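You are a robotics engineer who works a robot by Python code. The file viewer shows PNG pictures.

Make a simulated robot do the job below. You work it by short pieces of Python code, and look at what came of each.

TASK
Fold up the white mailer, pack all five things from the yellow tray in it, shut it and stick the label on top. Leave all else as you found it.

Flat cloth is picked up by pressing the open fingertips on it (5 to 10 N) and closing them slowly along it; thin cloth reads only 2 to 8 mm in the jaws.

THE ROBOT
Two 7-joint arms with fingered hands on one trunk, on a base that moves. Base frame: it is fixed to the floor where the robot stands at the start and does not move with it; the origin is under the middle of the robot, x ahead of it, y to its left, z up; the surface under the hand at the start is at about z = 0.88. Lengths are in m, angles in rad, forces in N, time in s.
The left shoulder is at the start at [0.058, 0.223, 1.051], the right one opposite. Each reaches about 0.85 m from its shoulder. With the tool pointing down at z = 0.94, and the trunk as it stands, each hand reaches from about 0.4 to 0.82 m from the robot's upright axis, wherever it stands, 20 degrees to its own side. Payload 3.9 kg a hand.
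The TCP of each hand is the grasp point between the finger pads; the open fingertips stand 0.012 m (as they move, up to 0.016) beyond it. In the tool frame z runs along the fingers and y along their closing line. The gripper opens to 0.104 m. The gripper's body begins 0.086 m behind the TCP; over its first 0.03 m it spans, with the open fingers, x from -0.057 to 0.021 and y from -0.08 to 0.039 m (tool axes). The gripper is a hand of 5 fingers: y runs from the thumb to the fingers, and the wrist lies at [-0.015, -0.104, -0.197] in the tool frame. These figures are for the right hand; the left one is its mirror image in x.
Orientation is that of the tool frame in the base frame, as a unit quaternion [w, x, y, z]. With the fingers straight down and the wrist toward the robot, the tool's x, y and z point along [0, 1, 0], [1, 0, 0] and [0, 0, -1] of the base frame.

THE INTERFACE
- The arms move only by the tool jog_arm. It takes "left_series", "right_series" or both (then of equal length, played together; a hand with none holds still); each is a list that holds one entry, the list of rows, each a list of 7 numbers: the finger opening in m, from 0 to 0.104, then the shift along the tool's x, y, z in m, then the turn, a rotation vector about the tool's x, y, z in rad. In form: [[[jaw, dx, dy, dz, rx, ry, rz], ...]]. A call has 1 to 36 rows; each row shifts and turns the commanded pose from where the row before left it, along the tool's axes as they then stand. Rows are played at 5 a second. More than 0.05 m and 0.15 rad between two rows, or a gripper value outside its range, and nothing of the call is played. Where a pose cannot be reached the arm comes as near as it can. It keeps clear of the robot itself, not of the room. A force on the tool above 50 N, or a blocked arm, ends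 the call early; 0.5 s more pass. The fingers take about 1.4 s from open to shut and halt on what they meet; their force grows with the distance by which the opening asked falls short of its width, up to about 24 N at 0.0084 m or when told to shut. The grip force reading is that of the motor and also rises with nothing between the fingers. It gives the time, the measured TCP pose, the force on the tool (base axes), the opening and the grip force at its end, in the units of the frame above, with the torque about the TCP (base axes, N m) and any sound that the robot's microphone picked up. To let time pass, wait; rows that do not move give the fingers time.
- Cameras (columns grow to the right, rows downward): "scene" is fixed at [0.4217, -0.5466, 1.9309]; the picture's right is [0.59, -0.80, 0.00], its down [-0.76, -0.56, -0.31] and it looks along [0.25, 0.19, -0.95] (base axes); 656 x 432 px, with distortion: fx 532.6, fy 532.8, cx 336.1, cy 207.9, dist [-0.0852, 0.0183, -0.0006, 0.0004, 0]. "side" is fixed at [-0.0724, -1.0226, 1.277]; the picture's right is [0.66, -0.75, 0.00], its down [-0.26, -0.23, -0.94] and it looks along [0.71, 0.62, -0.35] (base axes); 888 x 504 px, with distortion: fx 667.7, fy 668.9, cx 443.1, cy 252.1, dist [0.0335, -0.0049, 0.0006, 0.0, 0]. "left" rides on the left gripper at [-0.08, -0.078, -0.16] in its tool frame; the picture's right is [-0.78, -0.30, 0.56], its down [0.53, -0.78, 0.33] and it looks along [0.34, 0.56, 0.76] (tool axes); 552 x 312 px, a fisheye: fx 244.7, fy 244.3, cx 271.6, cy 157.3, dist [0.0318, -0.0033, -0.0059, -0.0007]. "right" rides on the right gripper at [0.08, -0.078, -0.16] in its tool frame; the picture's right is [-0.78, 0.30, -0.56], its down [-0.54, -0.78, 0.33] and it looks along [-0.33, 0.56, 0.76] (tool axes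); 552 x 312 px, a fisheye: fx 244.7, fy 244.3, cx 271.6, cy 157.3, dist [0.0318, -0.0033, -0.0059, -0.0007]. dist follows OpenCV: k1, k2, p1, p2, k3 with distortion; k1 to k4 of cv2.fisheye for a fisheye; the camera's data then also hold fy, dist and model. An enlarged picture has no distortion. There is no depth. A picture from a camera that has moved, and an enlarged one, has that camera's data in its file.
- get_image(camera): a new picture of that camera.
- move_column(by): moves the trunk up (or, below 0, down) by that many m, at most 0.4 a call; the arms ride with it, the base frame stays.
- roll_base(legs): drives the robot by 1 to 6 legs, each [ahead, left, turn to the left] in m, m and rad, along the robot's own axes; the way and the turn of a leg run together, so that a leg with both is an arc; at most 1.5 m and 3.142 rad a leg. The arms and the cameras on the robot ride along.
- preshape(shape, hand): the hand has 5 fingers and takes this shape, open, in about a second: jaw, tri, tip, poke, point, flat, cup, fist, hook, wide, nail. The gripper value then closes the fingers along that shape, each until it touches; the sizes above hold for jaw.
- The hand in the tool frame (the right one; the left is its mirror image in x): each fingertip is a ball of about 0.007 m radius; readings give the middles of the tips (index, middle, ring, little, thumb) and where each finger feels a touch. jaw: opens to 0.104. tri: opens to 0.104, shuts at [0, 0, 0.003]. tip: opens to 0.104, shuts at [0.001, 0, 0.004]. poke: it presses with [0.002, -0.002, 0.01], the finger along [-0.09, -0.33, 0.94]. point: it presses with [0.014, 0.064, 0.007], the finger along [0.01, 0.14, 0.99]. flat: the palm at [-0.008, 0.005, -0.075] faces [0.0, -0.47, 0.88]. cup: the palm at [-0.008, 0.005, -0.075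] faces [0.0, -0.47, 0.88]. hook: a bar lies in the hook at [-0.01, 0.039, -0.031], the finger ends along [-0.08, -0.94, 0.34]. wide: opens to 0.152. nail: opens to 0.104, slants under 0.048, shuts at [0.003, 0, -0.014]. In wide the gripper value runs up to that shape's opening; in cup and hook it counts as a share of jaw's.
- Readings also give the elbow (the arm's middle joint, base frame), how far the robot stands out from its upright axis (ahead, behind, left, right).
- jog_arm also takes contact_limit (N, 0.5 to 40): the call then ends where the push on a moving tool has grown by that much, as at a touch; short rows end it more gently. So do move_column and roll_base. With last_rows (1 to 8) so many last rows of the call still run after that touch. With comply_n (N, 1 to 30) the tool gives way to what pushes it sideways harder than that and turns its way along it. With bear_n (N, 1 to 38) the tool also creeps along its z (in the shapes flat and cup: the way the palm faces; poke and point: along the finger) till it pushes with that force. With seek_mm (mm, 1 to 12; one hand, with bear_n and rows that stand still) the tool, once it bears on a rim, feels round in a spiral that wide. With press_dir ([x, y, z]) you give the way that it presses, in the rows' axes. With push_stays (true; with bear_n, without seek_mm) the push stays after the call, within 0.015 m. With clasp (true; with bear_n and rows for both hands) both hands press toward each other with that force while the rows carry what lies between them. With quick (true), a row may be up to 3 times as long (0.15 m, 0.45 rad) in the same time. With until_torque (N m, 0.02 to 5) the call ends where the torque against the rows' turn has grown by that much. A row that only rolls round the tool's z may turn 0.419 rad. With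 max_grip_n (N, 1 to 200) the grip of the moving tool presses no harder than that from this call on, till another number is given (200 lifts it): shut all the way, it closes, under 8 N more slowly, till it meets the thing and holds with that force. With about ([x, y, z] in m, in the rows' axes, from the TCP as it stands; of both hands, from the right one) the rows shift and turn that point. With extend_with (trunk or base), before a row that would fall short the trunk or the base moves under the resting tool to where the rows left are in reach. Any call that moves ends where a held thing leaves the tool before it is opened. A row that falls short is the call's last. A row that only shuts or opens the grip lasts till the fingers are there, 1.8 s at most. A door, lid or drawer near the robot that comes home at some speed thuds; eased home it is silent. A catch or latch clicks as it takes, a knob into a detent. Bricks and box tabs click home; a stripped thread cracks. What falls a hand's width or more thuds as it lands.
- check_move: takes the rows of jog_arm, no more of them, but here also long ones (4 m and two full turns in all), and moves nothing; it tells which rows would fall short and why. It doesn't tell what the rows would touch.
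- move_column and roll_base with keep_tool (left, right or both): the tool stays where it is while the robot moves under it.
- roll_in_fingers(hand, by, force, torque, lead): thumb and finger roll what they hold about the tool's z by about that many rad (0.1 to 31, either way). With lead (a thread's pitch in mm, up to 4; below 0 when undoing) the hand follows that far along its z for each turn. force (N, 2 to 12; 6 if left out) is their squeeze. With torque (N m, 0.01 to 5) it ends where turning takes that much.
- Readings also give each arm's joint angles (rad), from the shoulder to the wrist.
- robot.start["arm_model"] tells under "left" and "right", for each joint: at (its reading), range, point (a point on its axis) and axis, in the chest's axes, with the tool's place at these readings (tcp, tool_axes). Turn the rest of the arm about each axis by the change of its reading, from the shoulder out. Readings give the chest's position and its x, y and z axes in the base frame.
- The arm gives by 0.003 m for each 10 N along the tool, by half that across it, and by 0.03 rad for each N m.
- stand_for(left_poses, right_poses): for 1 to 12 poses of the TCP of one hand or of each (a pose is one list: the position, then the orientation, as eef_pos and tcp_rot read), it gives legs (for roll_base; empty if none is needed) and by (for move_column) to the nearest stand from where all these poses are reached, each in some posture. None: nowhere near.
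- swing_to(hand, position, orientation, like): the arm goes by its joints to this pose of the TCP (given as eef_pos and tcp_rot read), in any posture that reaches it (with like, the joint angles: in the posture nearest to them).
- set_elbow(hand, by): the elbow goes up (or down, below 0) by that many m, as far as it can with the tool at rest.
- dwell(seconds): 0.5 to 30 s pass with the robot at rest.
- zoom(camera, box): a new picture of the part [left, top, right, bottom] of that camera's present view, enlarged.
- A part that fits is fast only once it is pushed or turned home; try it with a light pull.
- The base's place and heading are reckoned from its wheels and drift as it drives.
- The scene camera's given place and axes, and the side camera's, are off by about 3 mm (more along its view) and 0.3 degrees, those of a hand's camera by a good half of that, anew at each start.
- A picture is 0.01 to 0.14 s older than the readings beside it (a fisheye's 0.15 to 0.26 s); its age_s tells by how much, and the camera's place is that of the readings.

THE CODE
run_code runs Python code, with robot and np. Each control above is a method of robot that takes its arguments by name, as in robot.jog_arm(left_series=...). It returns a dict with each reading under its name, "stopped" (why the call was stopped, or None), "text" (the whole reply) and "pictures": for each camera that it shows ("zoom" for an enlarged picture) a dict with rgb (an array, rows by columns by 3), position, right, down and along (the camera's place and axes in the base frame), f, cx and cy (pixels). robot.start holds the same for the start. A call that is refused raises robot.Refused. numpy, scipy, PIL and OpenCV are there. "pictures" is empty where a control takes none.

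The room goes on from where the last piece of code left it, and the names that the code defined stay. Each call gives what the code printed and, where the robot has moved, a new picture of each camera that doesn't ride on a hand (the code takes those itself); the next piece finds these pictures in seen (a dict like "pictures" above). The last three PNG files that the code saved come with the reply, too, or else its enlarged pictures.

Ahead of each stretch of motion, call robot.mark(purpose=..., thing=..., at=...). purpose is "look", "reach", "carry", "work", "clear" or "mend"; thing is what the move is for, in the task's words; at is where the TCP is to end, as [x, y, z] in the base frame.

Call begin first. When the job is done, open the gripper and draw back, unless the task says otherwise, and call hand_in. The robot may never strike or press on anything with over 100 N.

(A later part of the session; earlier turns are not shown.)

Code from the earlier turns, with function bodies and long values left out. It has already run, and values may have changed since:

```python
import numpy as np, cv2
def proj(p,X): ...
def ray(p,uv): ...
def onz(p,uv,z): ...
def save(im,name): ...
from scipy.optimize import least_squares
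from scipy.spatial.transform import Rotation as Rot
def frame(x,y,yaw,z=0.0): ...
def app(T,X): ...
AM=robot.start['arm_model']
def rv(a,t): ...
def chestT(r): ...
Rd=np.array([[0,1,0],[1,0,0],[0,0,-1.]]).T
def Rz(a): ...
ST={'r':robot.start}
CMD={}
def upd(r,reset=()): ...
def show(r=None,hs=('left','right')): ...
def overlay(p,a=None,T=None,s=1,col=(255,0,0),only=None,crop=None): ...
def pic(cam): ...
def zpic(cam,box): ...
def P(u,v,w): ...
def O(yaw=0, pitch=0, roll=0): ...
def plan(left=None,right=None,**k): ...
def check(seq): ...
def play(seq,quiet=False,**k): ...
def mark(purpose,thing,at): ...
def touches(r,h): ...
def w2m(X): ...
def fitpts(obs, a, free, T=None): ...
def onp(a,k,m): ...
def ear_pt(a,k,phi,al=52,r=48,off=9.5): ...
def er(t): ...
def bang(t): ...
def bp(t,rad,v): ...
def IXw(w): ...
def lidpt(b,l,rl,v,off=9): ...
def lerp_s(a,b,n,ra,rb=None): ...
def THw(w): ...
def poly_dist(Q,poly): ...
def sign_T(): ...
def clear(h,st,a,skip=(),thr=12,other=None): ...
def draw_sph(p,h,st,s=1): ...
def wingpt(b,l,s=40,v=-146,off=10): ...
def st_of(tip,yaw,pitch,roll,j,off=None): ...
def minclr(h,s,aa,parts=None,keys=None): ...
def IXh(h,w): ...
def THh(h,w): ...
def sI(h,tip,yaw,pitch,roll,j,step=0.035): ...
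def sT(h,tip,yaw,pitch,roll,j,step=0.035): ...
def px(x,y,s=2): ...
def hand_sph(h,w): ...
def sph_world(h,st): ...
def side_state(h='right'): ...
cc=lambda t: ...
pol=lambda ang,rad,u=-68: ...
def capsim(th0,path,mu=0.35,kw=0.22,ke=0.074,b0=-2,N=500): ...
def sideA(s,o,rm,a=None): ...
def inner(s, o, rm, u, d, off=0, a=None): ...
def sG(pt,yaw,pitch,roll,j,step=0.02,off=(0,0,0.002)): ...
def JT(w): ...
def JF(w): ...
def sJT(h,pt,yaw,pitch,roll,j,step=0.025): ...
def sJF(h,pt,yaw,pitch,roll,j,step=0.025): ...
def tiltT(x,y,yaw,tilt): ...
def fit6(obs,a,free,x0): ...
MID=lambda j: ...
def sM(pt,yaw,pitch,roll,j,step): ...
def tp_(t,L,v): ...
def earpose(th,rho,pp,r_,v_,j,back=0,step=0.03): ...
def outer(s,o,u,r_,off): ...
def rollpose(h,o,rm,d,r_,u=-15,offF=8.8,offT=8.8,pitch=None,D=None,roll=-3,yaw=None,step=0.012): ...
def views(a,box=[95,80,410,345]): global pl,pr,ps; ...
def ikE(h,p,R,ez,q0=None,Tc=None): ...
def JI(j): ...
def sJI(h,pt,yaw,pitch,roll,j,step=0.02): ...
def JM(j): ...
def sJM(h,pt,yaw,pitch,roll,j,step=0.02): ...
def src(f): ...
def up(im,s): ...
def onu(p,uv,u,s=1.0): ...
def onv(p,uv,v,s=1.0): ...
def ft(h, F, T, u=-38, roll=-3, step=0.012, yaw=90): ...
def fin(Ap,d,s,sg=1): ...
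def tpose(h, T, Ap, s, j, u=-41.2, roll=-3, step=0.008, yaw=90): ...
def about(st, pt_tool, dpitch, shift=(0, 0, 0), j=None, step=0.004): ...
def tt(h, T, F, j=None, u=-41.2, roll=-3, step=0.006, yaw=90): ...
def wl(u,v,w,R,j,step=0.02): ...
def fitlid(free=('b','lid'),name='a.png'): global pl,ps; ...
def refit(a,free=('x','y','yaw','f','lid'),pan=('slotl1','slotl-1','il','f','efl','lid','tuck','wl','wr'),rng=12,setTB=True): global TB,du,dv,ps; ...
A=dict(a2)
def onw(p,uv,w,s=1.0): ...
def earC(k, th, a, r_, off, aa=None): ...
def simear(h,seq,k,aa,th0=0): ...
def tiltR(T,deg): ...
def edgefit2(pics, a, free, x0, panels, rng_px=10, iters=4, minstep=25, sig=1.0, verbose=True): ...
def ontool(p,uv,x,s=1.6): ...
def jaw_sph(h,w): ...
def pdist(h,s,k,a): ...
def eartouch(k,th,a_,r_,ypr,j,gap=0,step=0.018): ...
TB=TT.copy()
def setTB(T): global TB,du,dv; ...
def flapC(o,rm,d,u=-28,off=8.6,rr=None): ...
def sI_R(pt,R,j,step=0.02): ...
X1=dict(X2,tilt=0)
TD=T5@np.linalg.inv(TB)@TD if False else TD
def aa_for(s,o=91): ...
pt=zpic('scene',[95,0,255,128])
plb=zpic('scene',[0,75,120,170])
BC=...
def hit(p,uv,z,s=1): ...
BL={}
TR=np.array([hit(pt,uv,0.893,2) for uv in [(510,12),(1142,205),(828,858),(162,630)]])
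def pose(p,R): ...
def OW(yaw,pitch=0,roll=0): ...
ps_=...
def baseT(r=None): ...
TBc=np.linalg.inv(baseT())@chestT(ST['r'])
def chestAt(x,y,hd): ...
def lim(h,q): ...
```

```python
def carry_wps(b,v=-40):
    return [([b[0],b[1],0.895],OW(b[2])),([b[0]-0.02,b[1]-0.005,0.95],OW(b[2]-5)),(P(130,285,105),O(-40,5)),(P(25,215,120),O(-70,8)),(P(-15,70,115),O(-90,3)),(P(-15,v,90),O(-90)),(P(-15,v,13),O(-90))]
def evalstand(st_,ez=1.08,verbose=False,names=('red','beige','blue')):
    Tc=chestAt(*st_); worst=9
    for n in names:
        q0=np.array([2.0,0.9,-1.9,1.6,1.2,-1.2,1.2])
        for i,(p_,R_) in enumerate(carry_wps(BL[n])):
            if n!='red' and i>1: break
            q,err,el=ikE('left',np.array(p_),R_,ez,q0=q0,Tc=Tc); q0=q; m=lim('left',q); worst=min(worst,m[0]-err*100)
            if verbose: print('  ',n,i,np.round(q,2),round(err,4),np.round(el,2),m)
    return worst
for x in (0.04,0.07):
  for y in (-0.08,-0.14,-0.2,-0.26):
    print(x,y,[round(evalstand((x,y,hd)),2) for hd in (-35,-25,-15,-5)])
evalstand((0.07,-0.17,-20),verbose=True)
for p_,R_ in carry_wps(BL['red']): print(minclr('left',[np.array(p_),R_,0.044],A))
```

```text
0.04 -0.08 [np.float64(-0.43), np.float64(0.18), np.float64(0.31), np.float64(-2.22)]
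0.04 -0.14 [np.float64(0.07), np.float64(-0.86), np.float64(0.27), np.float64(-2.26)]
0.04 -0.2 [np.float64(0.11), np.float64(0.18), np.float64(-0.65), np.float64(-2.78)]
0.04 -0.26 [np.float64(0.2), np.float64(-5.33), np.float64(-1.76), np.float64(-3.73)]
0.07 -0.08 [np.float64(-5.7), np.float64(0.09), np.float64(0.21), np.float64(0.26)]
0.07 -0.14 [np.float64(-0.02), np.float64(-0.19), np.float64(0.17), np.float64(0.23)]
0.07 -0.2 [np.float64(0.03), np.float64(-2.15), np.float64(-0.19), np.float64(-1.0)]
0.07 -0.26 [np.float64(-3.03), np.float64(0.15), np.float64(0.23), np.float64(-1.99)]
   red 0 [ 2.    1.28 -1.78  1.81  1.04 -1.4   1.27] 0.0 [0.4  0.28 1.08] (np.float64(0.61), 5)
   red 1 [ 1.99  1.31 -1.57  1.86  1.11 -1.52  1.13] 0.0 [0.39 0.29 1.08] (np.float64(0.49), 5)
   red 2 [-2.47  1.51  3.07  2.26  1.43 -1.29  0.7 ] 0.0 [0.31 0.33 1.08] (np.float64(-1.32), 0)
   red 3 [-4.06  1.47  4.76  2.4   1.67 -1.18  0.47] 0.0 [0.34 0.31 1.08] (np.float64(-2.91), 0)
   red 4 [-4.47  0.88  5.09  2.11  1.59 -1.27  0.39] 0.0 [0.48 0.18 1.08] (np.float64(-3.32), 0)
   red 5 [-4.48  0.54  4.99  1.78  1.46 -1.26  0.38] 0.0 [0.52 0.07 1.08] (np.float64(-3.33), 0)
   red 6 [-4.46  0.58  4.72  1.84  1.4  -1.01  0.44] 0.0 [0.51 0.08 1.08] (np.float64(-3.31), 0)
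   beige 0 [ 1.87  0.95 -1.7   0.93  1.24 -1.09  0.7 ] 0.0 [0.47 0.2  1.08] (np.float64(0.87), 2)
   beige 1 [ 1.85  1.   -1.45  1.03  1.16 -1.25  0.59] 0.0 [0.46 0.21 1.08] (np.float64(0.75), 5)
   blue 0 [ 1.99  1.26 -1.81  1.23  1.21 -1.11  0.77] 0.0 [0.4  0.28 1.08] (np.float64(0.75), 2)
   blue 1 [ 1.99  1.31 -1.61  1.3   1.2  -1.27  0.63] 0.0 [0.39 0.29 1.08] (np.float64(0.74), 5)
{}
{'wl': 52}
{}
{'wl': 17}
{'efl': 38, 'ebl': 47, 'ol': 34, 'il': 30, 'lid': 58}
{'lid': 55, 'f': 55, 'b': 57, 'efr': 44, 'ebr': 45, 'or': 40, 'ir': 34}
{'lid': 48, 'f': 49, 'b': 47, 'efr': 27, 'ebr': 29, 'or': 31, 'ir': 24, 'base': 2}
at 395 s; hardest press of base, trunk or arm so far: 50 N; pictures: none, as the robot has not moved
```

```python
STD=(0.07,-0.08,-9)
print(evalstand(STD,verbose=True)); print(evalstand(STD,ez=1.04,verbose=True))
# poses before the drive
Tb0=baseT(); Tb1=frame(STD[0],STD[1],np.radians(STD[2])); Mv=Tb0@np.linalg.inv(Tb1)
pre=[app(Mv,np.array([0.665,0.07,1.02])),Mv[:3,:3]@OW(15,5),0.06,0.04]
print('left pre',np.round(pre[0],3),np.round(w2m(pre[0])))
L0=CMD['left']; 
Lw=[[L0[0]+[0,0,0.012],L0[1],0.04,0.004],wl(-25,122,60,O(-90,6,-6),0.05,0.016),wl(-30,135,125,O(-85,8,0),0.06,0.03),wl(-30,280,140,O(-25,10,0),0.06,0.04),pre]
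pr_=[app(Tb0,np.array([0.43,-0.31,1.05])),Tb0[:3,:3]@OW(15,10),0.06,0.04]
R0=CMD['right']
Rw=[[R0[0]+[0,0,0.012],R0[1],0.06,0.004],[R0[0]+[0,0,0.06],R0[1],0.06,0.016],wl(-35,-50,135,O(85,8,0),0.06,0.03),wl(-60,-180,160,O(50,12,0),0.06,0.04),pr_]
print('right park',np.round(pr_[0],3),np.round(w2m(pr_[0])))
seq=plan(left=Lw,right=Rw,astep=0.14); c=check(seq)
for h in seq:
    print(h,[ (i,clear(h,s,A,thr=8)) for i,s in enumerate(seq[h]) if clear(h,s,A,thr=8)])
```

```text
red 0 [ 1.84  0.76 -1.61  1.61  1.01 -1.48  1.39] 0.0 [0.43 0.31 1.08] (np.float64(0.53), 5)
   red 1 [ 1.82  0.78 -1.41  1.68  1.03 -1.61  1.25] 0.0 [0.43 0.31 1.08] (np.float64(0.4), 5)
   red 2 [ 1.83  0.99 -1.26  2.14  1.24 -1.44  0.94] 0.0 [0.38 0.36 1.08] (np.float64(0.37), 3)
   red 3 [ 1.81  0.83 -1.17  2.22  1.39 -1.29  0.71] 0.0 [0.42 0.33 1.08] (np.float64(0.29), 3)
   red 4 [ 1.79  0.34 -1.21  1.77  1.45 -1.28  0.37] 0.0 [0.48 0.18 1.08] (np.float64(0.73), 5)
   red 5 [ 1.79 -0.   -1.28  1.3   1.41 -1.24  0.23] 0.0 [0.47 0.06 1.08] (np.float64(0.4), 1)
   red 6 [ 1.81  0.04 -1.56  1.37  1.47 -0.98  0.29] 0.0 [0.47 0.08 1.08] (np.float64(0.44), 1)
   beige 0 [ 1.82  0.41 -1.67  0.6   1.25 -1.09  0.72] 0.0 [0.47 0.2  1.08] (np.float64(0.57), 3)
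   beige 1 [ 1.8   0.49 -1.33  0.77  1.04 -1.28  0.63] 0.0 [0.47 0.23 1.08] (np.float64(0.73), 5)
   blue 0 [ 1.85  0.83 -1.65  1.15  1.13 -1.19  0.94] 0.0 [0.42 0.32 1.08] (np.float64(0.82), 5)
   blue 1 [ 1.83  0.87 -1.44  1.24  1.1  -1.34  0.8 ] 0.0 [0.41 0.34 1.08] (np.float64(0.67), 5)
0.28999999927003106
   red 0 [ 1.66  0.75 -1.35  1.61  0.89 -1.59  1.31] 0.0 [0.43 0.3  1.04] (np.float64(0.41), 5)
   red 1 [ 1.64  0.75 -1.15  1.68  0.9  -1.73  1.17] 0.0 [0.43 0.3  1.04] (np.float64(0.28), 5)
   red 2 [ 1.61  0.92 -0.99  2.14  1.17 -1.58  0.88] 0.0 [0.4  0.35 1.04] (np.float64(0.37), 3)
   red 3 [ 1.63  0.76 -0.96  2.22  1.34 -1.44  0.67] 0.0 [0.43 0.31 1.04] (np.float64(0.29), 3)
   red 4 [ 1.65  0.27 -1.05  1.77  1.34 -1.43  0.34] 0.0 [0.48 0.16 1.04] (np.float64(0.58), 5)
   red 5 [ 1.66 -0.06 -1.08  1.3   1.22 -1.39  0.19] 0.0 [0.47 0.05 1.04] (np.float64(0.34), 1)
   red 6 [ 1.67  0.03 -1.38  1.37  1.32 -1.12  0.26] 0.0 [0.47 0.07 1.04] (np.float64(0.43), 1)
   beige 0 [ 1.65  0.38 -1.06  0.6   0.76 -1.24  0.62] 0.0 [0.47 0.19 1.04] (np.float64(0.57), 3)
   beige 1 [ 1.64  0.41 -0.83  0.77  0.64 -1.41  0.51] 0.0 [0.47 0.2  1.04] (np.float64(0.6), 5)
   blue 0 [ 1.65  0.81 -1.28  1.15  0.94 -1.32  0.86] 0.0 [0.42 0.32 1.04] (np.float64(0.69), 5)
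   blue 1 [ 1.63  0.83 -1.07  1.24  0.91 -1.47  0.72] 0.0 [0.42 0.33 1.04] (np.float64(0.54), 5)
0.2799986016509202
left pre [ 0.51  -0.003  1.02 ] [ 60. 273. 138.]
right park [ 0.561 -0.568  1.05 ] [ -74. -278.  168.]
22 rows; every row is in reach
left fingertips at the last pose, as now bent (base frame): [[0.523, -0.001, 0.998], [0.512, 0.011, 1.0], [0.501, 0.023, 1.003], [0.49, 0.034, 1.014], [0.505, -0.011, 0.998]]
right fingertips at the last pose, as now bent (base frame): [[0.591, -0.549, 1.035], [0.599, -0.562, 1.035], [0.609, -0.576, 1.038], [0.618, -0.589, 1.05], [0.533, -0.595, 1.024]]
left [(0, [('palm', 'ebl', 1), ('palm', 'ol', -1), ('palm', 'il', -2), ('thumb', 'base', 7), ('thumb', 'efl', 7), ('thumb', 'ol', 3), ('fing', 'base', 3), ('fing', 'efl', 3), ('fing', 'ebl', 4), ('fing', 'ol', 7), ('fing', 'il', 0)]), (1, [('palm', 'ebl', 5), ('palm', 'ol', 3), ('palm', 'il', 2), ('fing', 'base', 8), ('fing', 'il', 6)])]
right [(0, [('thumb', 'base', 4), ('fing', 'base', 4)]), (1, [('thumb', 'base', 7), ('fing', 'base', 7)])]
at 395 s; hardest press of base, trunk or arm so far: 50 N; pictures: scene, side
```

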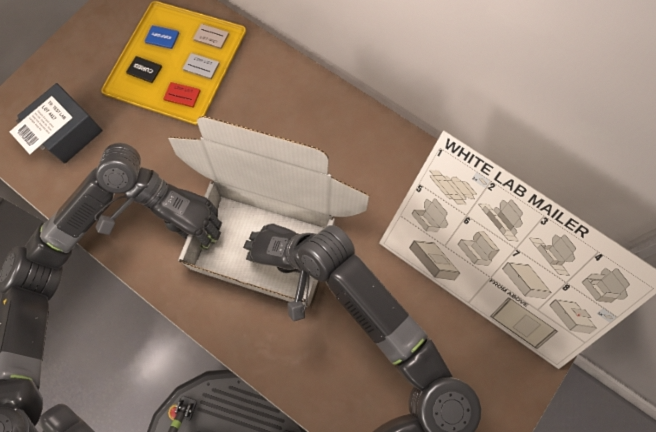

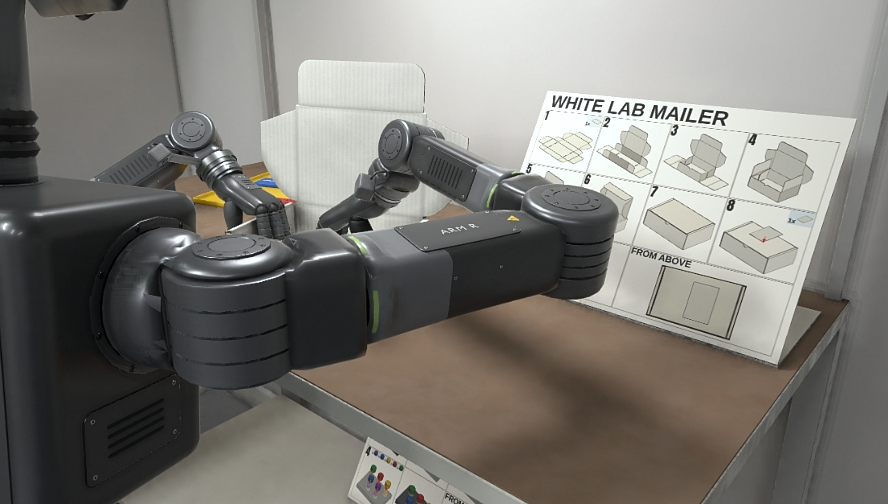

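```python
mark('clear','white mailer',pre[0])
s1=plan(left=[[L0[0]+[0,0,0.004],L0[1],0.03,0.002],[L0[0]+[0,0,0.020],L0[1],0.042,0.008]],right=[[R0[0]+[0,0,0.002],R0[1],0.06,0.001],[R0[0]+[0,0,0.012],R0[1],0.06,0.005]])
r=play(s1,max_grip_n=200); print(touches(r,'left'),touches(r,'right'))
if abs(r['left_contact_force'][2])<4 and abs(r['right_contact_force'][2])<4 and r['left_gripper_width']>0.03:
    upd(r,['left','right'])
    seq=plan(left=Lw[1:],right=Rw[1:],astep=0.14)
    r=play(seq); print(r['left_elbow'],r['right_elbow'])
```

```text
t 396.8 stopped None
  | left joints allow a turn about the tool's z of: [1.92, -4.014]
  | right joints allow a turn about the tool's z of: [3.316, -2.443]
  | hardest press of base, trunk or arm so far: 50 N
  | stops so far: 1
left uvz [-25.4 123.3 897.1] F [-1.8  0.3  2.4] w 0.0426 gf 0.0 jaw q [ 1.25  0.53 -0.73  1.52  1.78 -1.63 -0.62] cmd-meas [ 0.1  1.3 17. ] 1.9
    idx [-32.7  95.4 898.7] mid [-14.8  95.  894.6] thumb [-26.4 152.  890.3] {'left_touch': [None, None, None, None, [0.0055, -0.0308, 0.0116]]}
right uvz [-21.3 -36.9 895.3] F [-0.2 -0.5  3.9] w 0.062 gf 0.1 jaw q [ 1.7   0.71 -1.41  1.73  1.9  -1.13 -0.6 ] cmd-meas [ 0.4  3.3 12.4] 1.0
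    idx [-2.620e+01  5.000e-01  8.922e+02] mid [ -9.9   0.  892.4] thumb [-22.3 -75.9 891.6] {'right_touch': [None, None, None, None, [0.0039, -0.0441, 0.0124]]}
{'th': [-22.5, 152.0, -1.6]} {'th': [-25.5, -80.6, -0.2]}
t 401.8 stopped None
  | left joints allow a turn about the tool's z of: [2.618, -1.92]
  | right joints allow a turn about the tool's z of: [2.618, -3.316]
  | hardest press of base, trunk or arm so far: 50 N
  | stops so far: 1
left uvz [  60.8  273.2 1017.9] F [ 0.9 -0.4 -0.8] w 0.0593 gf 0.0 jaw q [ 1.69  0.73 -1.02  1.79  0.88 -1.9   1.16] cmd-meas [-0.7 -0.   2.1] 0.1
    idx [  97.4  282.9 1016.8] mid [  89.5  298.5 1017.1] thumb [  26.4  258.9 1011.5] {}
right uvz [ -72.6 -277.4 1048.2] F [ 0.  -0.5  0. ] w 0.0591 gf 0.1 jaw q [ 2.05  1.44 -1.26  2.17  1.56 -1.34  0.54] cmd-meas [-1.4 -0.6  1.8] 0.6
    idx [ -38.  -262.6 1051.2] mid [ -34.  -278.4 1050.6] thumb [-108.4 -287.  1040. ] {}
[0.2037, 0.0868, 1.0558] [0.3374, -0.8964, 1.0804]
at 402 s; hardest press of base, trunk or arm so far: 50 N; pictures: scene, side
```

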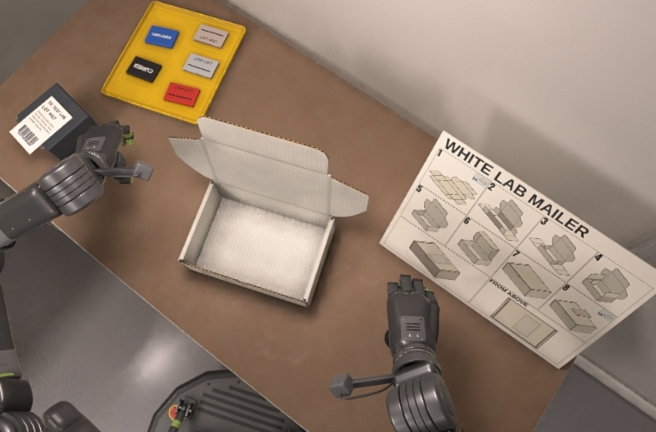

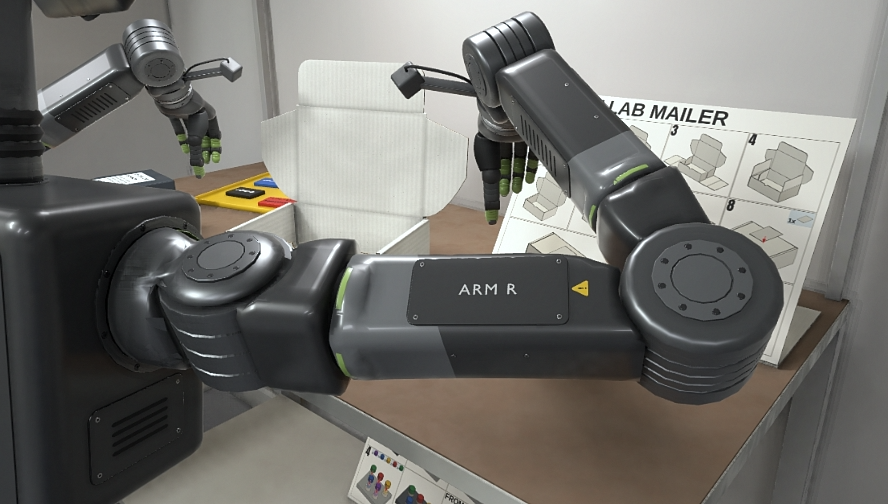

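```python
ps=zpic('scene',[150,100,390,320]); pr=pic('right'); pl=pic('left')
T_,aa,d_=edgefit2([ps],A,['x','y','yaw','b','lid','f'],X1,['wl','wr','tuck','f','ol','or'],rng_px=8)
save(overlay(ps,aa,T=T_,s=2),'a.png'); save(overlay(pr,aa,T=T_,s=2),'b.png'); save(overlay(pl,aa,T=T_,s=2),'c.png')
def leg_to(x,y,hd):
    T0=baseT(); h0=ST['r']['robot x, y, heading'][2]; th=np.radians(hd)-h0; d=np.array([x,y])-T0[:2,3]; m=h0+th/2
    b=np.array([[np.cos(m),np.sin(m)],[-np.sin(m),np.cos(m)]])@d/np.sinc(th/2/np.pi); return [float(b[0]),float(b[1]),float(th)]
def along(leg,t):
    th=leg[2]*t; m=th/2; d=np.array([[np.cos(m),-np.sin(m)],[np.sin(m),np.cos(m)]])@np.array(leg[:2])*t*np.sinc(th/2/np.pi); return baseT()@frame(d[0],d[1],th)
lg=leg_to(*STD); print(lg)
for t in np.linspace(0,1,6):
    M=along(lg,t)@np.linalg.inv(baseT())
    print(round(t,1),np.round(along(lg,t)[:2,3],3),[(h,np.round(app(M,CMD[h][0]),2).tolist(),minclr(h,[app(M,CMD[h][0]),M[:3,:3]@CMD[h][1],0.06],A)) for h in CMD],np.round(app(M,np.array(ST['r']['left_elbow'])),2))
```

```text
{'x': 0.5428, 'y': -0.2812, 'yaw': 18.8072, 'b': 86.2217, 'lid': -2.9457, 'f': 85.8892} n 235 inl 198 med 0.44
[0.045170722982677235, 0.33518106370200496, -0.48707963267948967]
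0.0 [ 0.054 -0.414] [('left', [0.51, -0.0, 1.02], {}), ('right', [0.56, -0.57, 1.05], {})] [0.2  0.09 1.06]
0.2 [ 0.044 -0.348] [('left', [0.54, 0.02, 1.02], {}), ('right', [0.53, -0.55, 1.05], {})] [0.24 0.14 1.06]
0.4 [ 0.041 -0.28 ] [('left', [0.57, 0.03, 1.02], {}), ('right', [0.51, -0.53, 1.05], {})] [0.28 0.18 1.06]
0.6 [ 0.044 -0.213] [('left', [0.6, 0.05, 1.02], {}), ('right', [0.49, -0.51, 1.05], {})] [0.33 0.22 1.06]
0.8 [ 0.054 -0.146] [('left', [0.63, 0.06, 1.02], {}), ('right', [0.46, -0.48, 1.05], {})] [0.38 0.26 1.06]
1.0 [ 0.07 -0.08] [('left', [0.66, 0.07, 1.02], {}), ('right', [0.45, -0.45, 1.05], {})] [0.44 0.29 1.06]
at 402 s; hardest press of base, trunk or arm so far: 50 N; pictures: a.png, b.png, c.png
```

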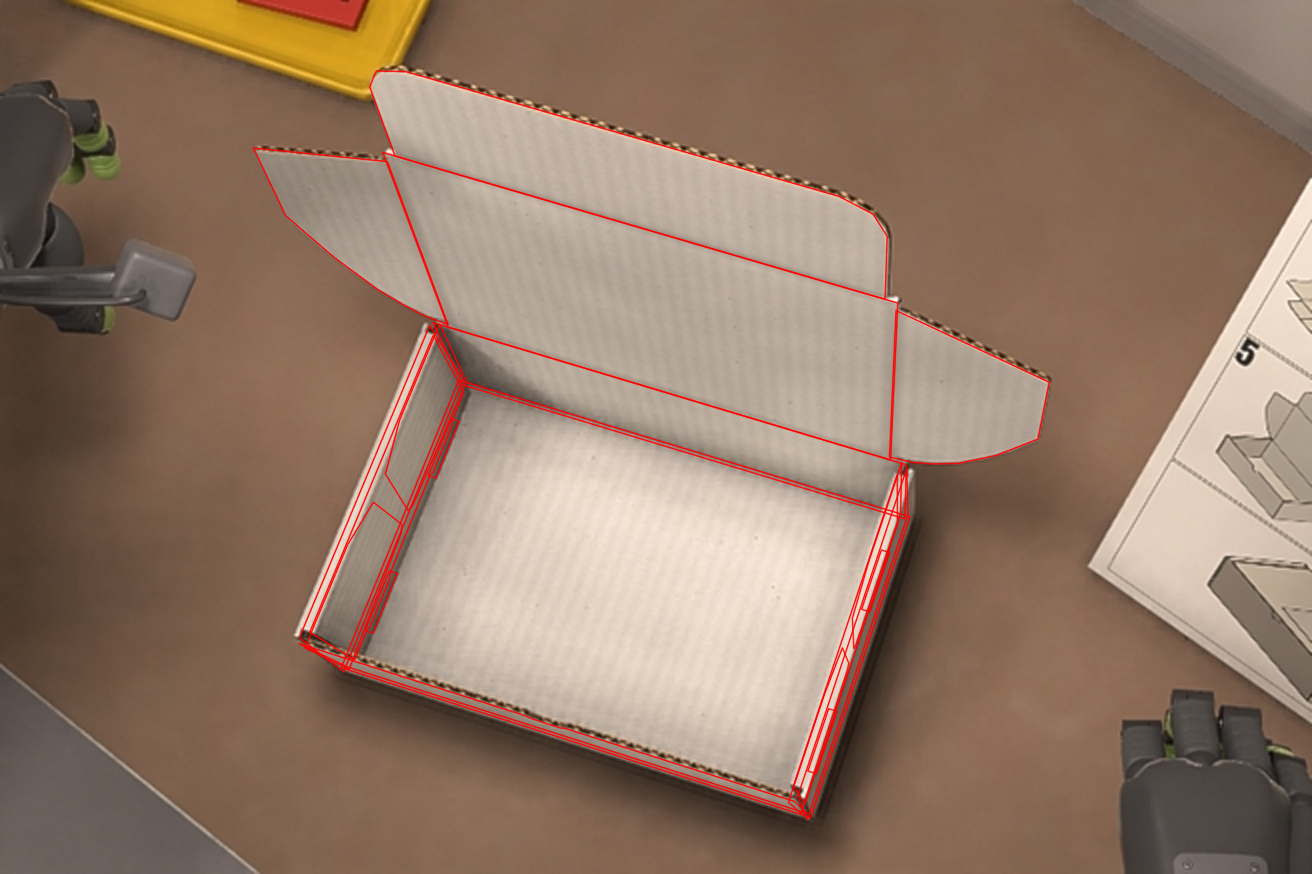

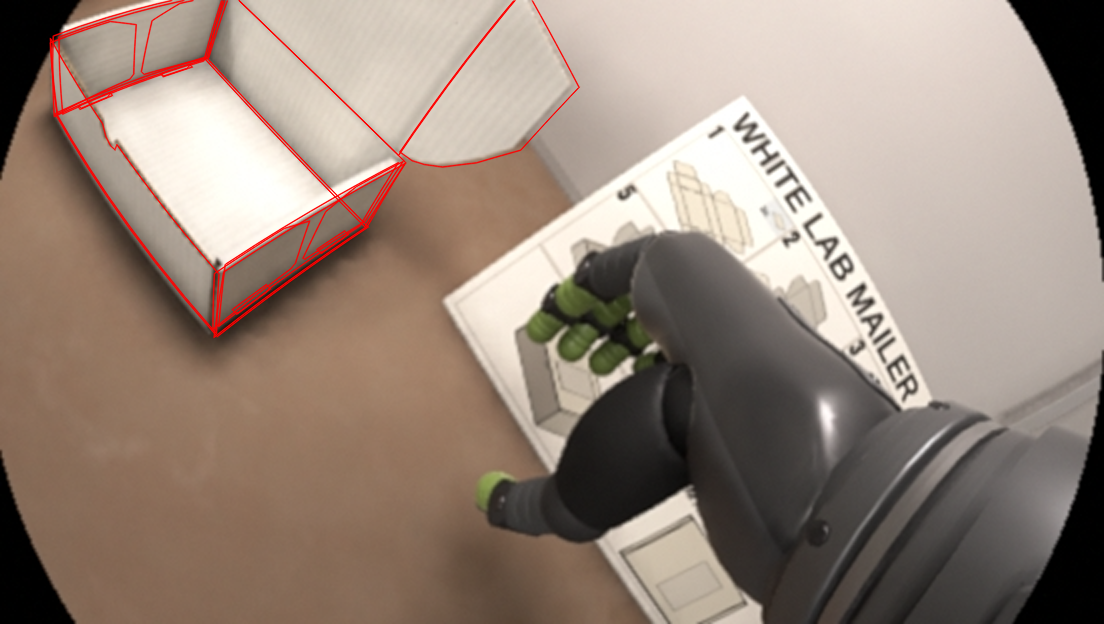

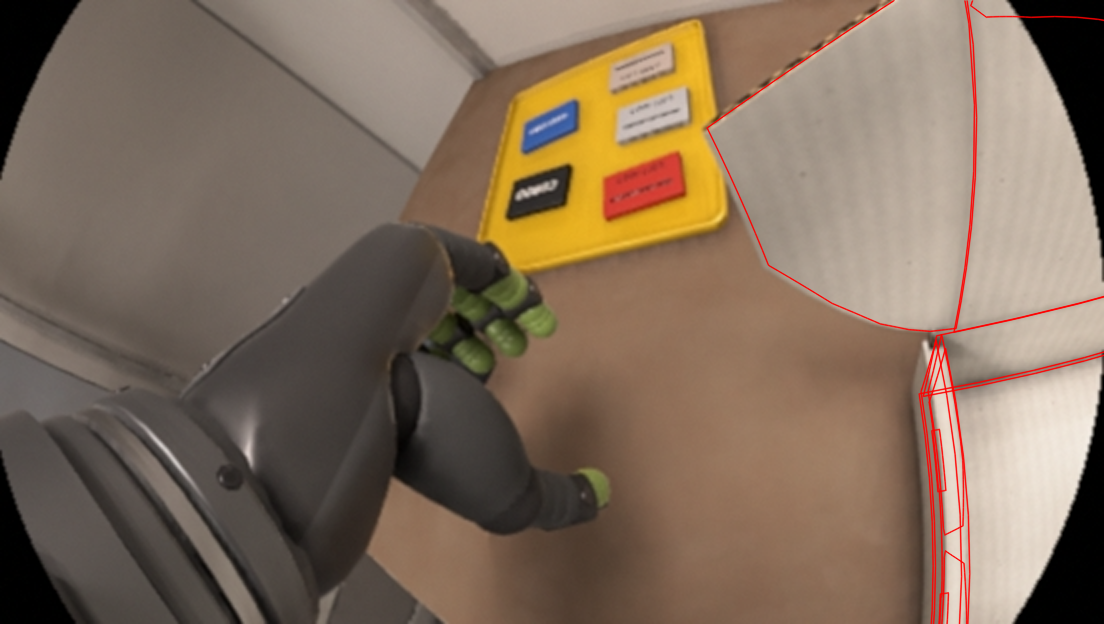

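```python
setTB(T_); A.update(aa); X1=d_; TB0=T_.copy()
mark('reach','red thing in the yellow tray',[0.665,0.07,1.02])
r=robot.set_elbow(hand='left',by=0.05); upd(r); print(r['left_elbow'])
Tprev=baseT(r)
r=robot.roll_base(legs=[lg]); 
Mv=baseT(r)@np.linalg.inv(Tprev)
for h in CMD: CMD[h]=[app(Mv,CMD[h][0]),Mv[:3,:3]@CMD[h][1],CMD[h][2]]
upd(r); show(r); print(r['robot x, y, heading'],r['left_elbow'],r['right_elbow'])
robot.dwell(seconds=0.5)
pr=pic('right'); pl=pic('left'); ps=zpic('scene',[150,100,390,320])
save(overlay(pr,A,s=2),'b.png'); save(overlay(pl,A,s=2),'c.png')
```

```text
[0.1872, 0.0977, 1.0995]
t 405.2 stopped None
  | hardest press of base, trunk or arm so far: 50 N
  | stops so far: 1
left uvz [ 230.8  301.7 1019. ] F [ 0.1 -0.3 -0.6] w 0.0593 gf 0.0 jaw q [ 1.91  0.79 -1.3   1.8   1.04 -1.76  1.26] cmd-meas [-6.2  7.4  1. ] 0.4
    idx [ 267.8  293.5 1017.9] mid [ 267.9  311.  1018.2] thumb [ 193.6  304.7 1012.6] {}
right uvz [-139.8 -125.7 1048. ] F [-0.4 -0.2  0.3] w 0.0591 gf 0.0 jaw q [ 2.05  1.43 -1.26  2.17  1.57 -1.34  0.54] cmd-meas [-5.   4.2  2. ] 0.7
    idx [-102.2 -128.3 1050.9] mid [-105.9 -144.2 1050.4] thumb [-176.  -117.8 1039.9] {}
[0.0631, -0.0751, -0.142] [0.422, 0.3195, 1.0981] [0.099, -0.6328, 1.0799]
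at 406 s; hardest press of base, trunk or arm so far: 50 N; pictures: scene, side, b.png, c.png
```

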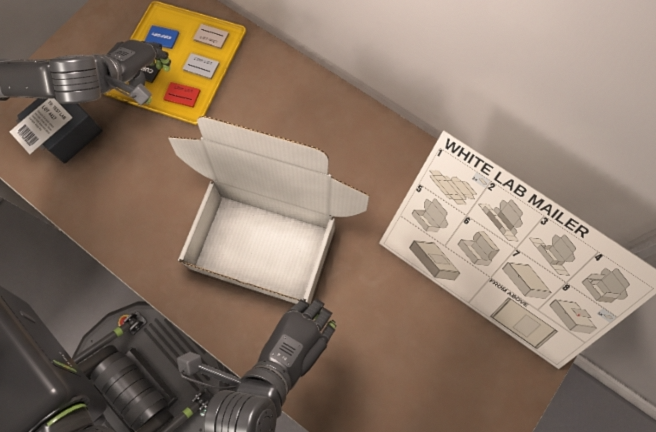

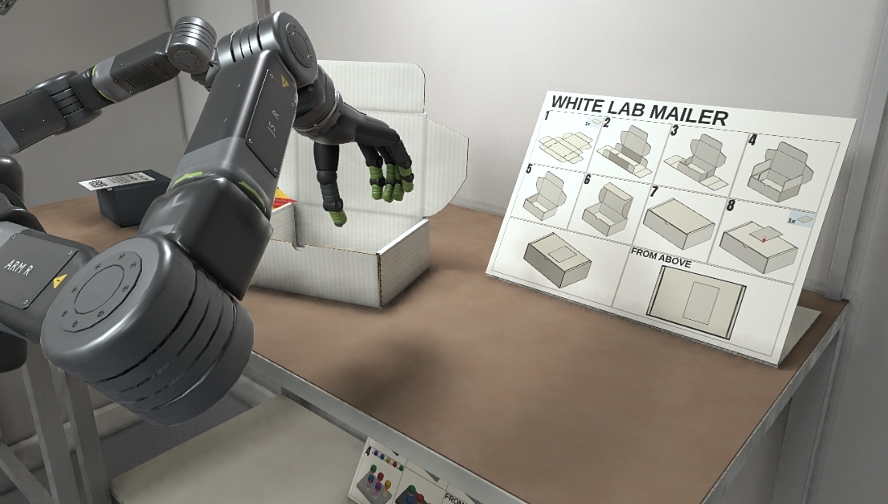

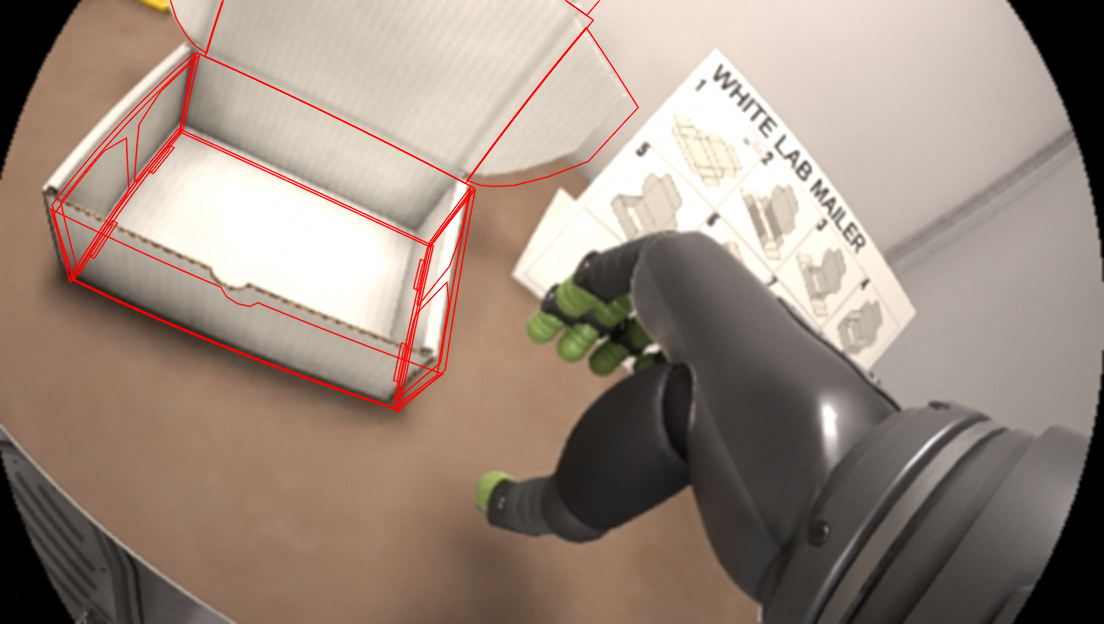

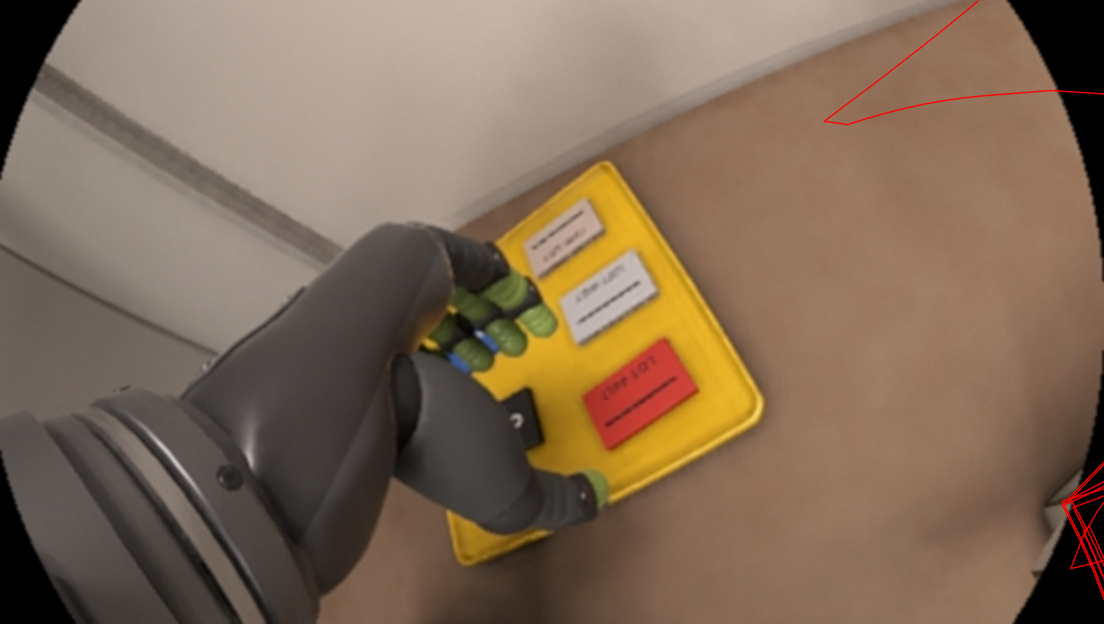

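```python
r=robot.dwell(seconds=0.5); upd(r); show(r); print(r['robot x, y, heading'],r['chest position'],r['chest axes'])
upd(r,['left','right'])
pr=pic('right'); prz=zpic('right',[10,0,330,220]); pl=pic('left'); plz=zpic('left',[220,70,400,250])
Th,aa,dh=edgefit2([prz],A,['x','y','yaw'],X1,['wr','f','or','ol','b'],rng_px=30,iters=6)
save(overlay(prz,A,T=Th,s=2),'b.png')
def blk_corners(b,z=0.895,L=0.070,W=0.044):
    return np.array([np.r_[b[:2]+(Rz(b[2])@[sx*W/2,sy*L/2,0])[:2],z] for sx,sy in ((1,1),(1,-1),(-1,-1),(-1,1))])
def drawblk(p,B,s=2,z=0.895):
    im=cv2.resize(p['rgb'],None,fx=s,fy=s,interpolation=cv2.INTER_CUBIC)
    for b in B:
        uv=(proj(p,blk_corners(b,z))+.5)*s-.5; cv2.polylines(im,[np.round(uv*16).astype(np.int32)],True,(0,255,0),1,cv2.LINE_AA,4)
    return im
save(drawblk(plz,BL.values()),'c.png')
print(X1,dh)
```

```text
t 406.2 stopped None
  | hardest press of base, trunk or arm so far: 50 N
  | stops so far: 1
left uvz [ 232.3  302.2 1017.3] F [-0.5 -0.6  0.9] w 0.0593 gf 0.1 jaw q [ 1.91  0.79 -1.3   1.79  1.04 -1.76  1.26] cmd-meas [-7.7  6.9  2.7] 0.4
    idx [ 269.3  294.1 1016.1] mid [ 269.4  311.5 1016.4] thumb [ 195.1  305.2 1011. ] {}
right uvz [-138.2 -124.1 1048.8] F [0.4 0.4 0.5] w 0.0591 gf 0.1 jaw q [ 2.05  1.43 -1.26  2.17  1.57 -1.34  0.54] cmd-meas [-6.6  2.6  1.2] 0.6
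    idx [-100.6 -126.6 1051.7] mid [-104.2 -142.5 1051.2] thumb [-174.4 -116.2 1040.7] {}
[0.0631, -0.075, -0.142] [0.085, -0.0801, 1.0587] [[0.976, -0.1421, -0.1653], [0.1441, 0.9896, 0.0007], [0.1635, -0.0245, 0.9862]]
{'x': 0.545, 'y': -0.2687, 'yaw': 17.316} n 173 inl 81 med 1.67
{'x': np.float64(0.5428334491119629), 'y': np.float64(-0.2811872467744658), 'yaw': np.float64(18.8071674882296), 'tilt': 0} {'x': np.float64(0.5450446585735109), 'y': np.float64(-0.2687144472901415), 'yaw': np.float64(17.315995502354752), 'tilt': 0}
at 406 s; hardest press of base, trunk or arm so far: 50 N; pictures: scene, side, b.png, c.png
```

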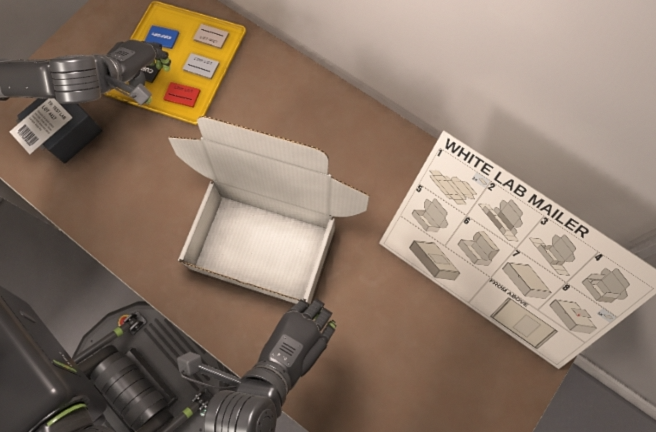

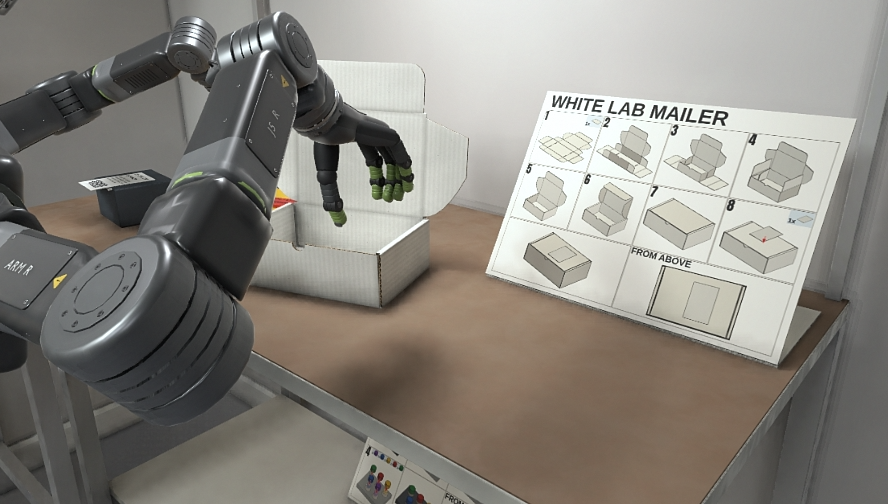

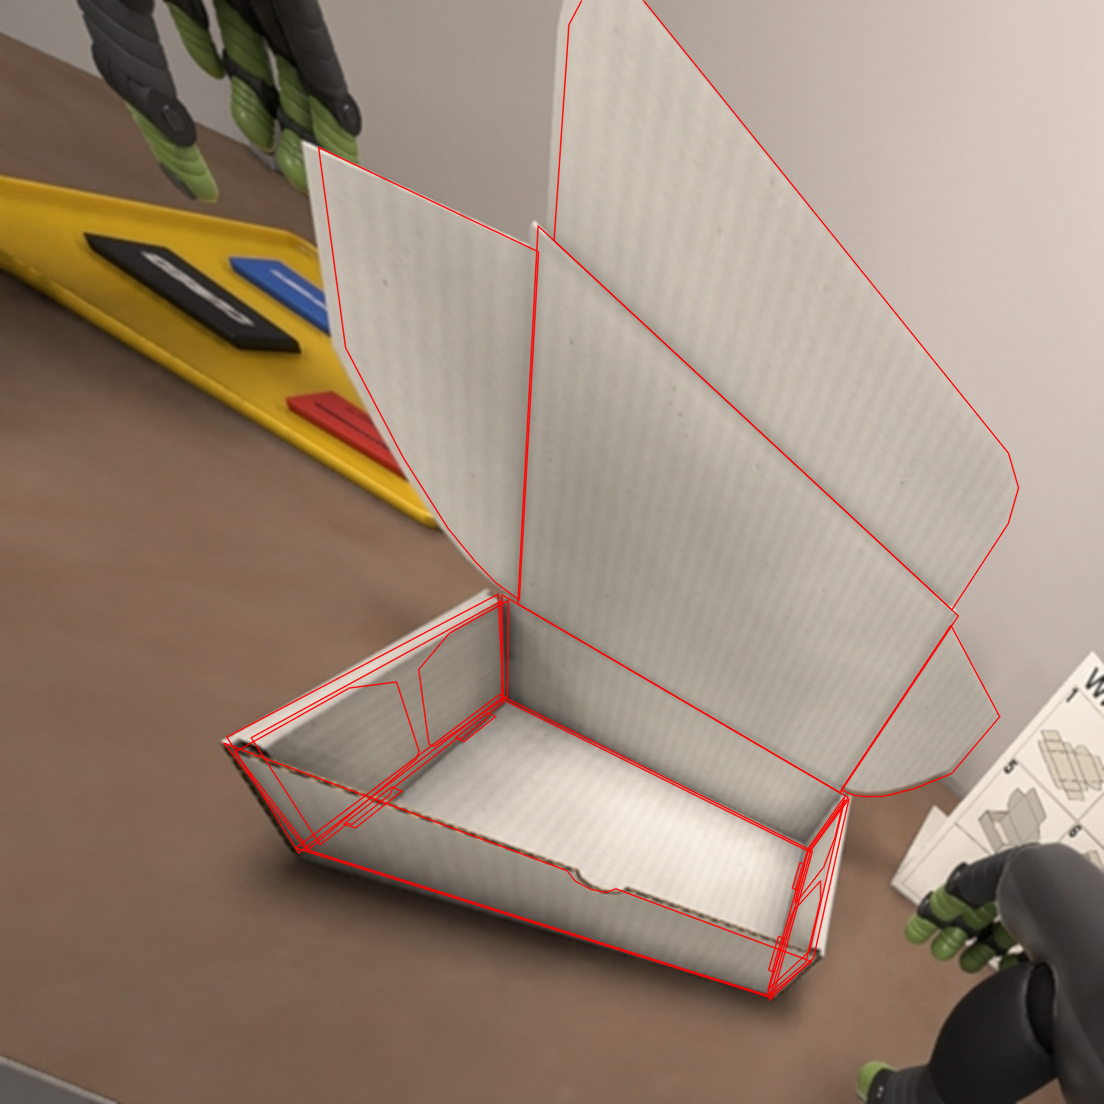

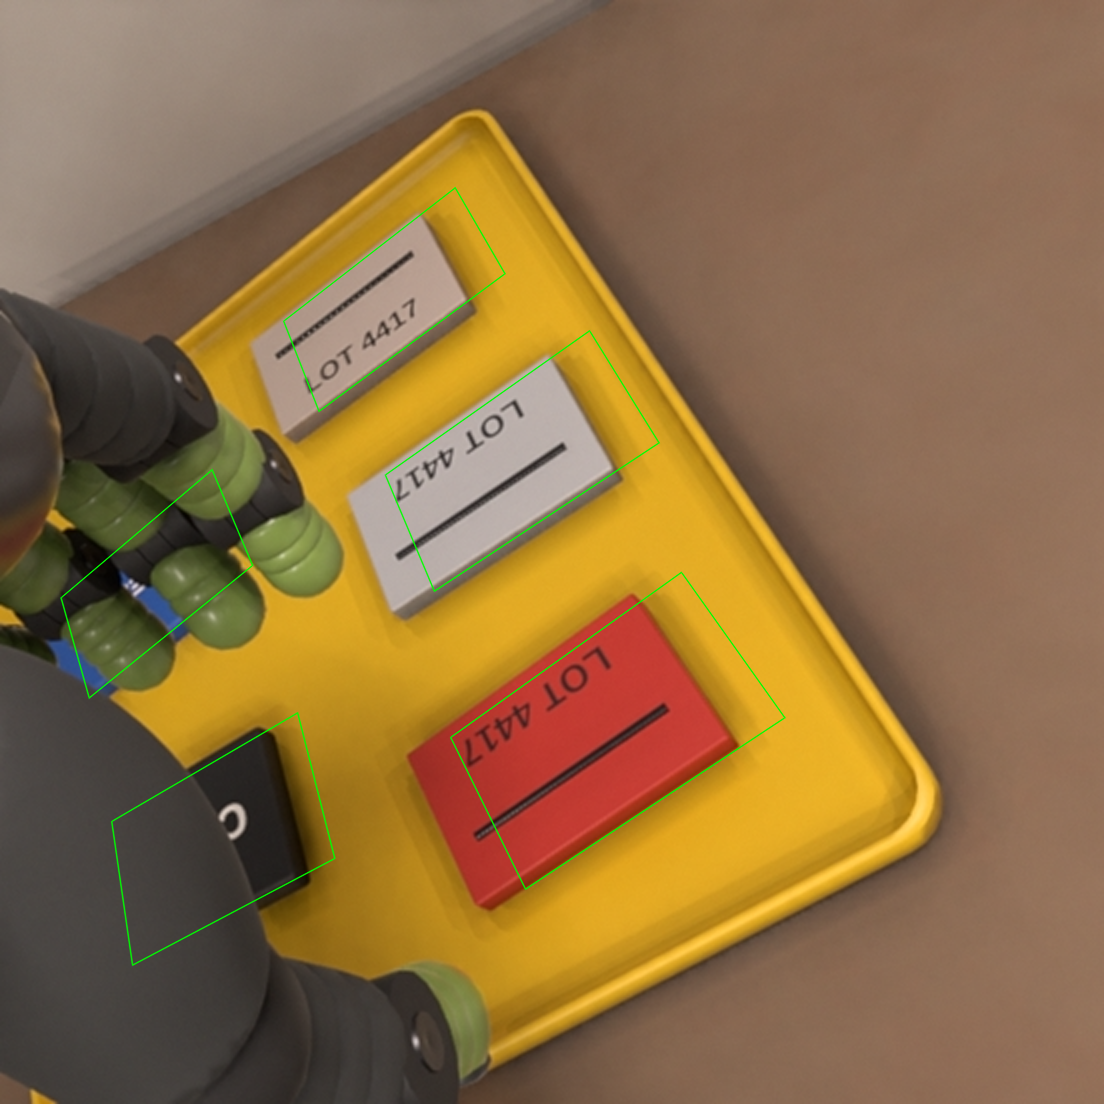

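```python
LC={'red':[(408,757),(635,596),(733,738),(477,899)],'grey':[(348,494),(549,356),(615,467),(393,607)],'beige':[(252,343),(420,214),(468,298),(286,429)]}
RC=[('wl',(290,184.2,0),(303,144)),('wl',(231.5,184.2,0),(333,340)),('wr',(290,-184.2,0),(1000,717)),('lid',(321,115.6,0),(533,223)),('f',(-160,-123.7,0),(815,953)),('f',(-160,123.7,0),(231,745))]
def rs(x):
    D=frame(x[0],x[1],x[2]); o=[]
    for k,c in LC.items():
        for a_,b_ in zip(BC[k][:4],c): o+=list(((proj(plz,app(D,hit(pt,a_,x[3],2)))+.5)*2-.5).reshape(-1)-b_)
    for k,m,uv in RC: o+=list(((proj(prz,app(D,onp(A,k,m)))+.5)*2-.5).reshape(-1)-uv)
    return np.array(o)
so=least_squares(rs,[0,0.012,0,0.895],x_scale=[.001,.001,.002,.001]); print(so.x,np.round(so.fun).reshape(-1,2).tolist())
D=frame(*so.x[:3]); ZB=so.x[3]
for k,bt in {'red':(487,909),'grey':(403,620),'beige':(295,441)}.items():
    top=hit(plz,LC[k][3],ZB,2); zs=np.linspace(0.875,ZB,200); e=[np.linalg.norm(hit(plz,bt,z,2)[:2]-top[:2]) for z in zs]; print(k,'bottom z',round(zs[np.argmin(e)],4),round(min(e),4))
```

```text
[4.09720210e-04 6.19902996e-03 6.87643505e-03 8.89888157e-01] [[4.0, -1.0], [-1.0, -4.0], [-6.0, -9.0], [1.0, 1.0], [1.0, 4.0], [1.0, -1.0], [-3.0, -4.0], [2.0, 2.0], [2.0, 1.0], [1.0, -1.0], [-1.0, -0.0], [1.0, 4.0], [-4.0, -5.0], [-2.0, 6.0], [-2.0, -5.0], [-4.0, -2.0], [4.0, 6.0], [1.0, 12.0]]
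red bottom z 0.884 0.0013
grey bottom z 0.8831 0.0014
beige bottom z 0.8836 0.0013
at 406 s; hardest press of base, trunk or arm so far: 50 N; pictures: none, as the robot has not moved
```

```python
TD=D@TD; setTB(D@TB); X1=dict(x=TB[0,3],y=TB[1,3],yaw=np.degrees(np.arctan2(TB[1,0],TB[0,0])),tilt=0); TB0=TB.copy(); print(X1)
def blk(X):
    L=(X[0]-X[1]+X[3]-X[2])/2; W=(X[0]-X[3]+X[1]-X[2])/2
    return np.r_[X.mean(0)[:2],0.7*(np.degrees(np.arctan2(L[1],L[0]))-90)+0.3*np.degrees(np.arctan2(W[1],W[0]))],np.linalg.norm(L),np.linalg.norm(W)
for k,c in BC.items():
    b,L,W=blk(app(D,np.array([hit(pt,uv,0.8905,2) for uv in c[:4]]))); BL[k]=b; print(k,'scene',np.round(b,4),round(L,4),round(W,4))
    if k in LC:
        b,L,W=blk(np.array([hit(plz,uv,0.8905,2) for uv in LC[k]])); print('     hand ',np.round(b,4),round(L,4),round(W,4)); BL[k]=(BL[k]+b)/2
TR=app(D,TR)
save(drawblk(plz,BL.values(),z=0.8905),'c.png')
p=zpic('left',[280,160,360,235]); save(p['rgb'],'b.png')
```

```text
{'x': np.float64(0.5451638859369573), 'y': np.float64(-0.27124883928349075), 'yaw': np.float64(19.201158194838897), 'tilt': 0}
red scene [ 0.7134  0.0984 21.449 ] 0.0712 0.0426
     hand  [ 0.7125  0.0987 20.5036] 0.0715 0.0434
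black scene [ 0.7102  0.2151 13.991 ] 0.0682 0.0452
grey scene [ 0.7946  0.1131 16.8911] 0.0716 0.043
     hand  [ 0.7946  0.1133 15.6469] 0.0714 0.0441
blue scene [ 0.7996  0.2424 21.786 ] 0.069 0.0466
beige scene [ 0.8692  0.1481 16.8455] 0.0708 0.044
     hand  [ 0.8694  0.1484 16.1347] 0.0708 0.0437
at 406 s; hardest press of base, trunk or arm so far: 50 N; pictures: c.png, b.png
```

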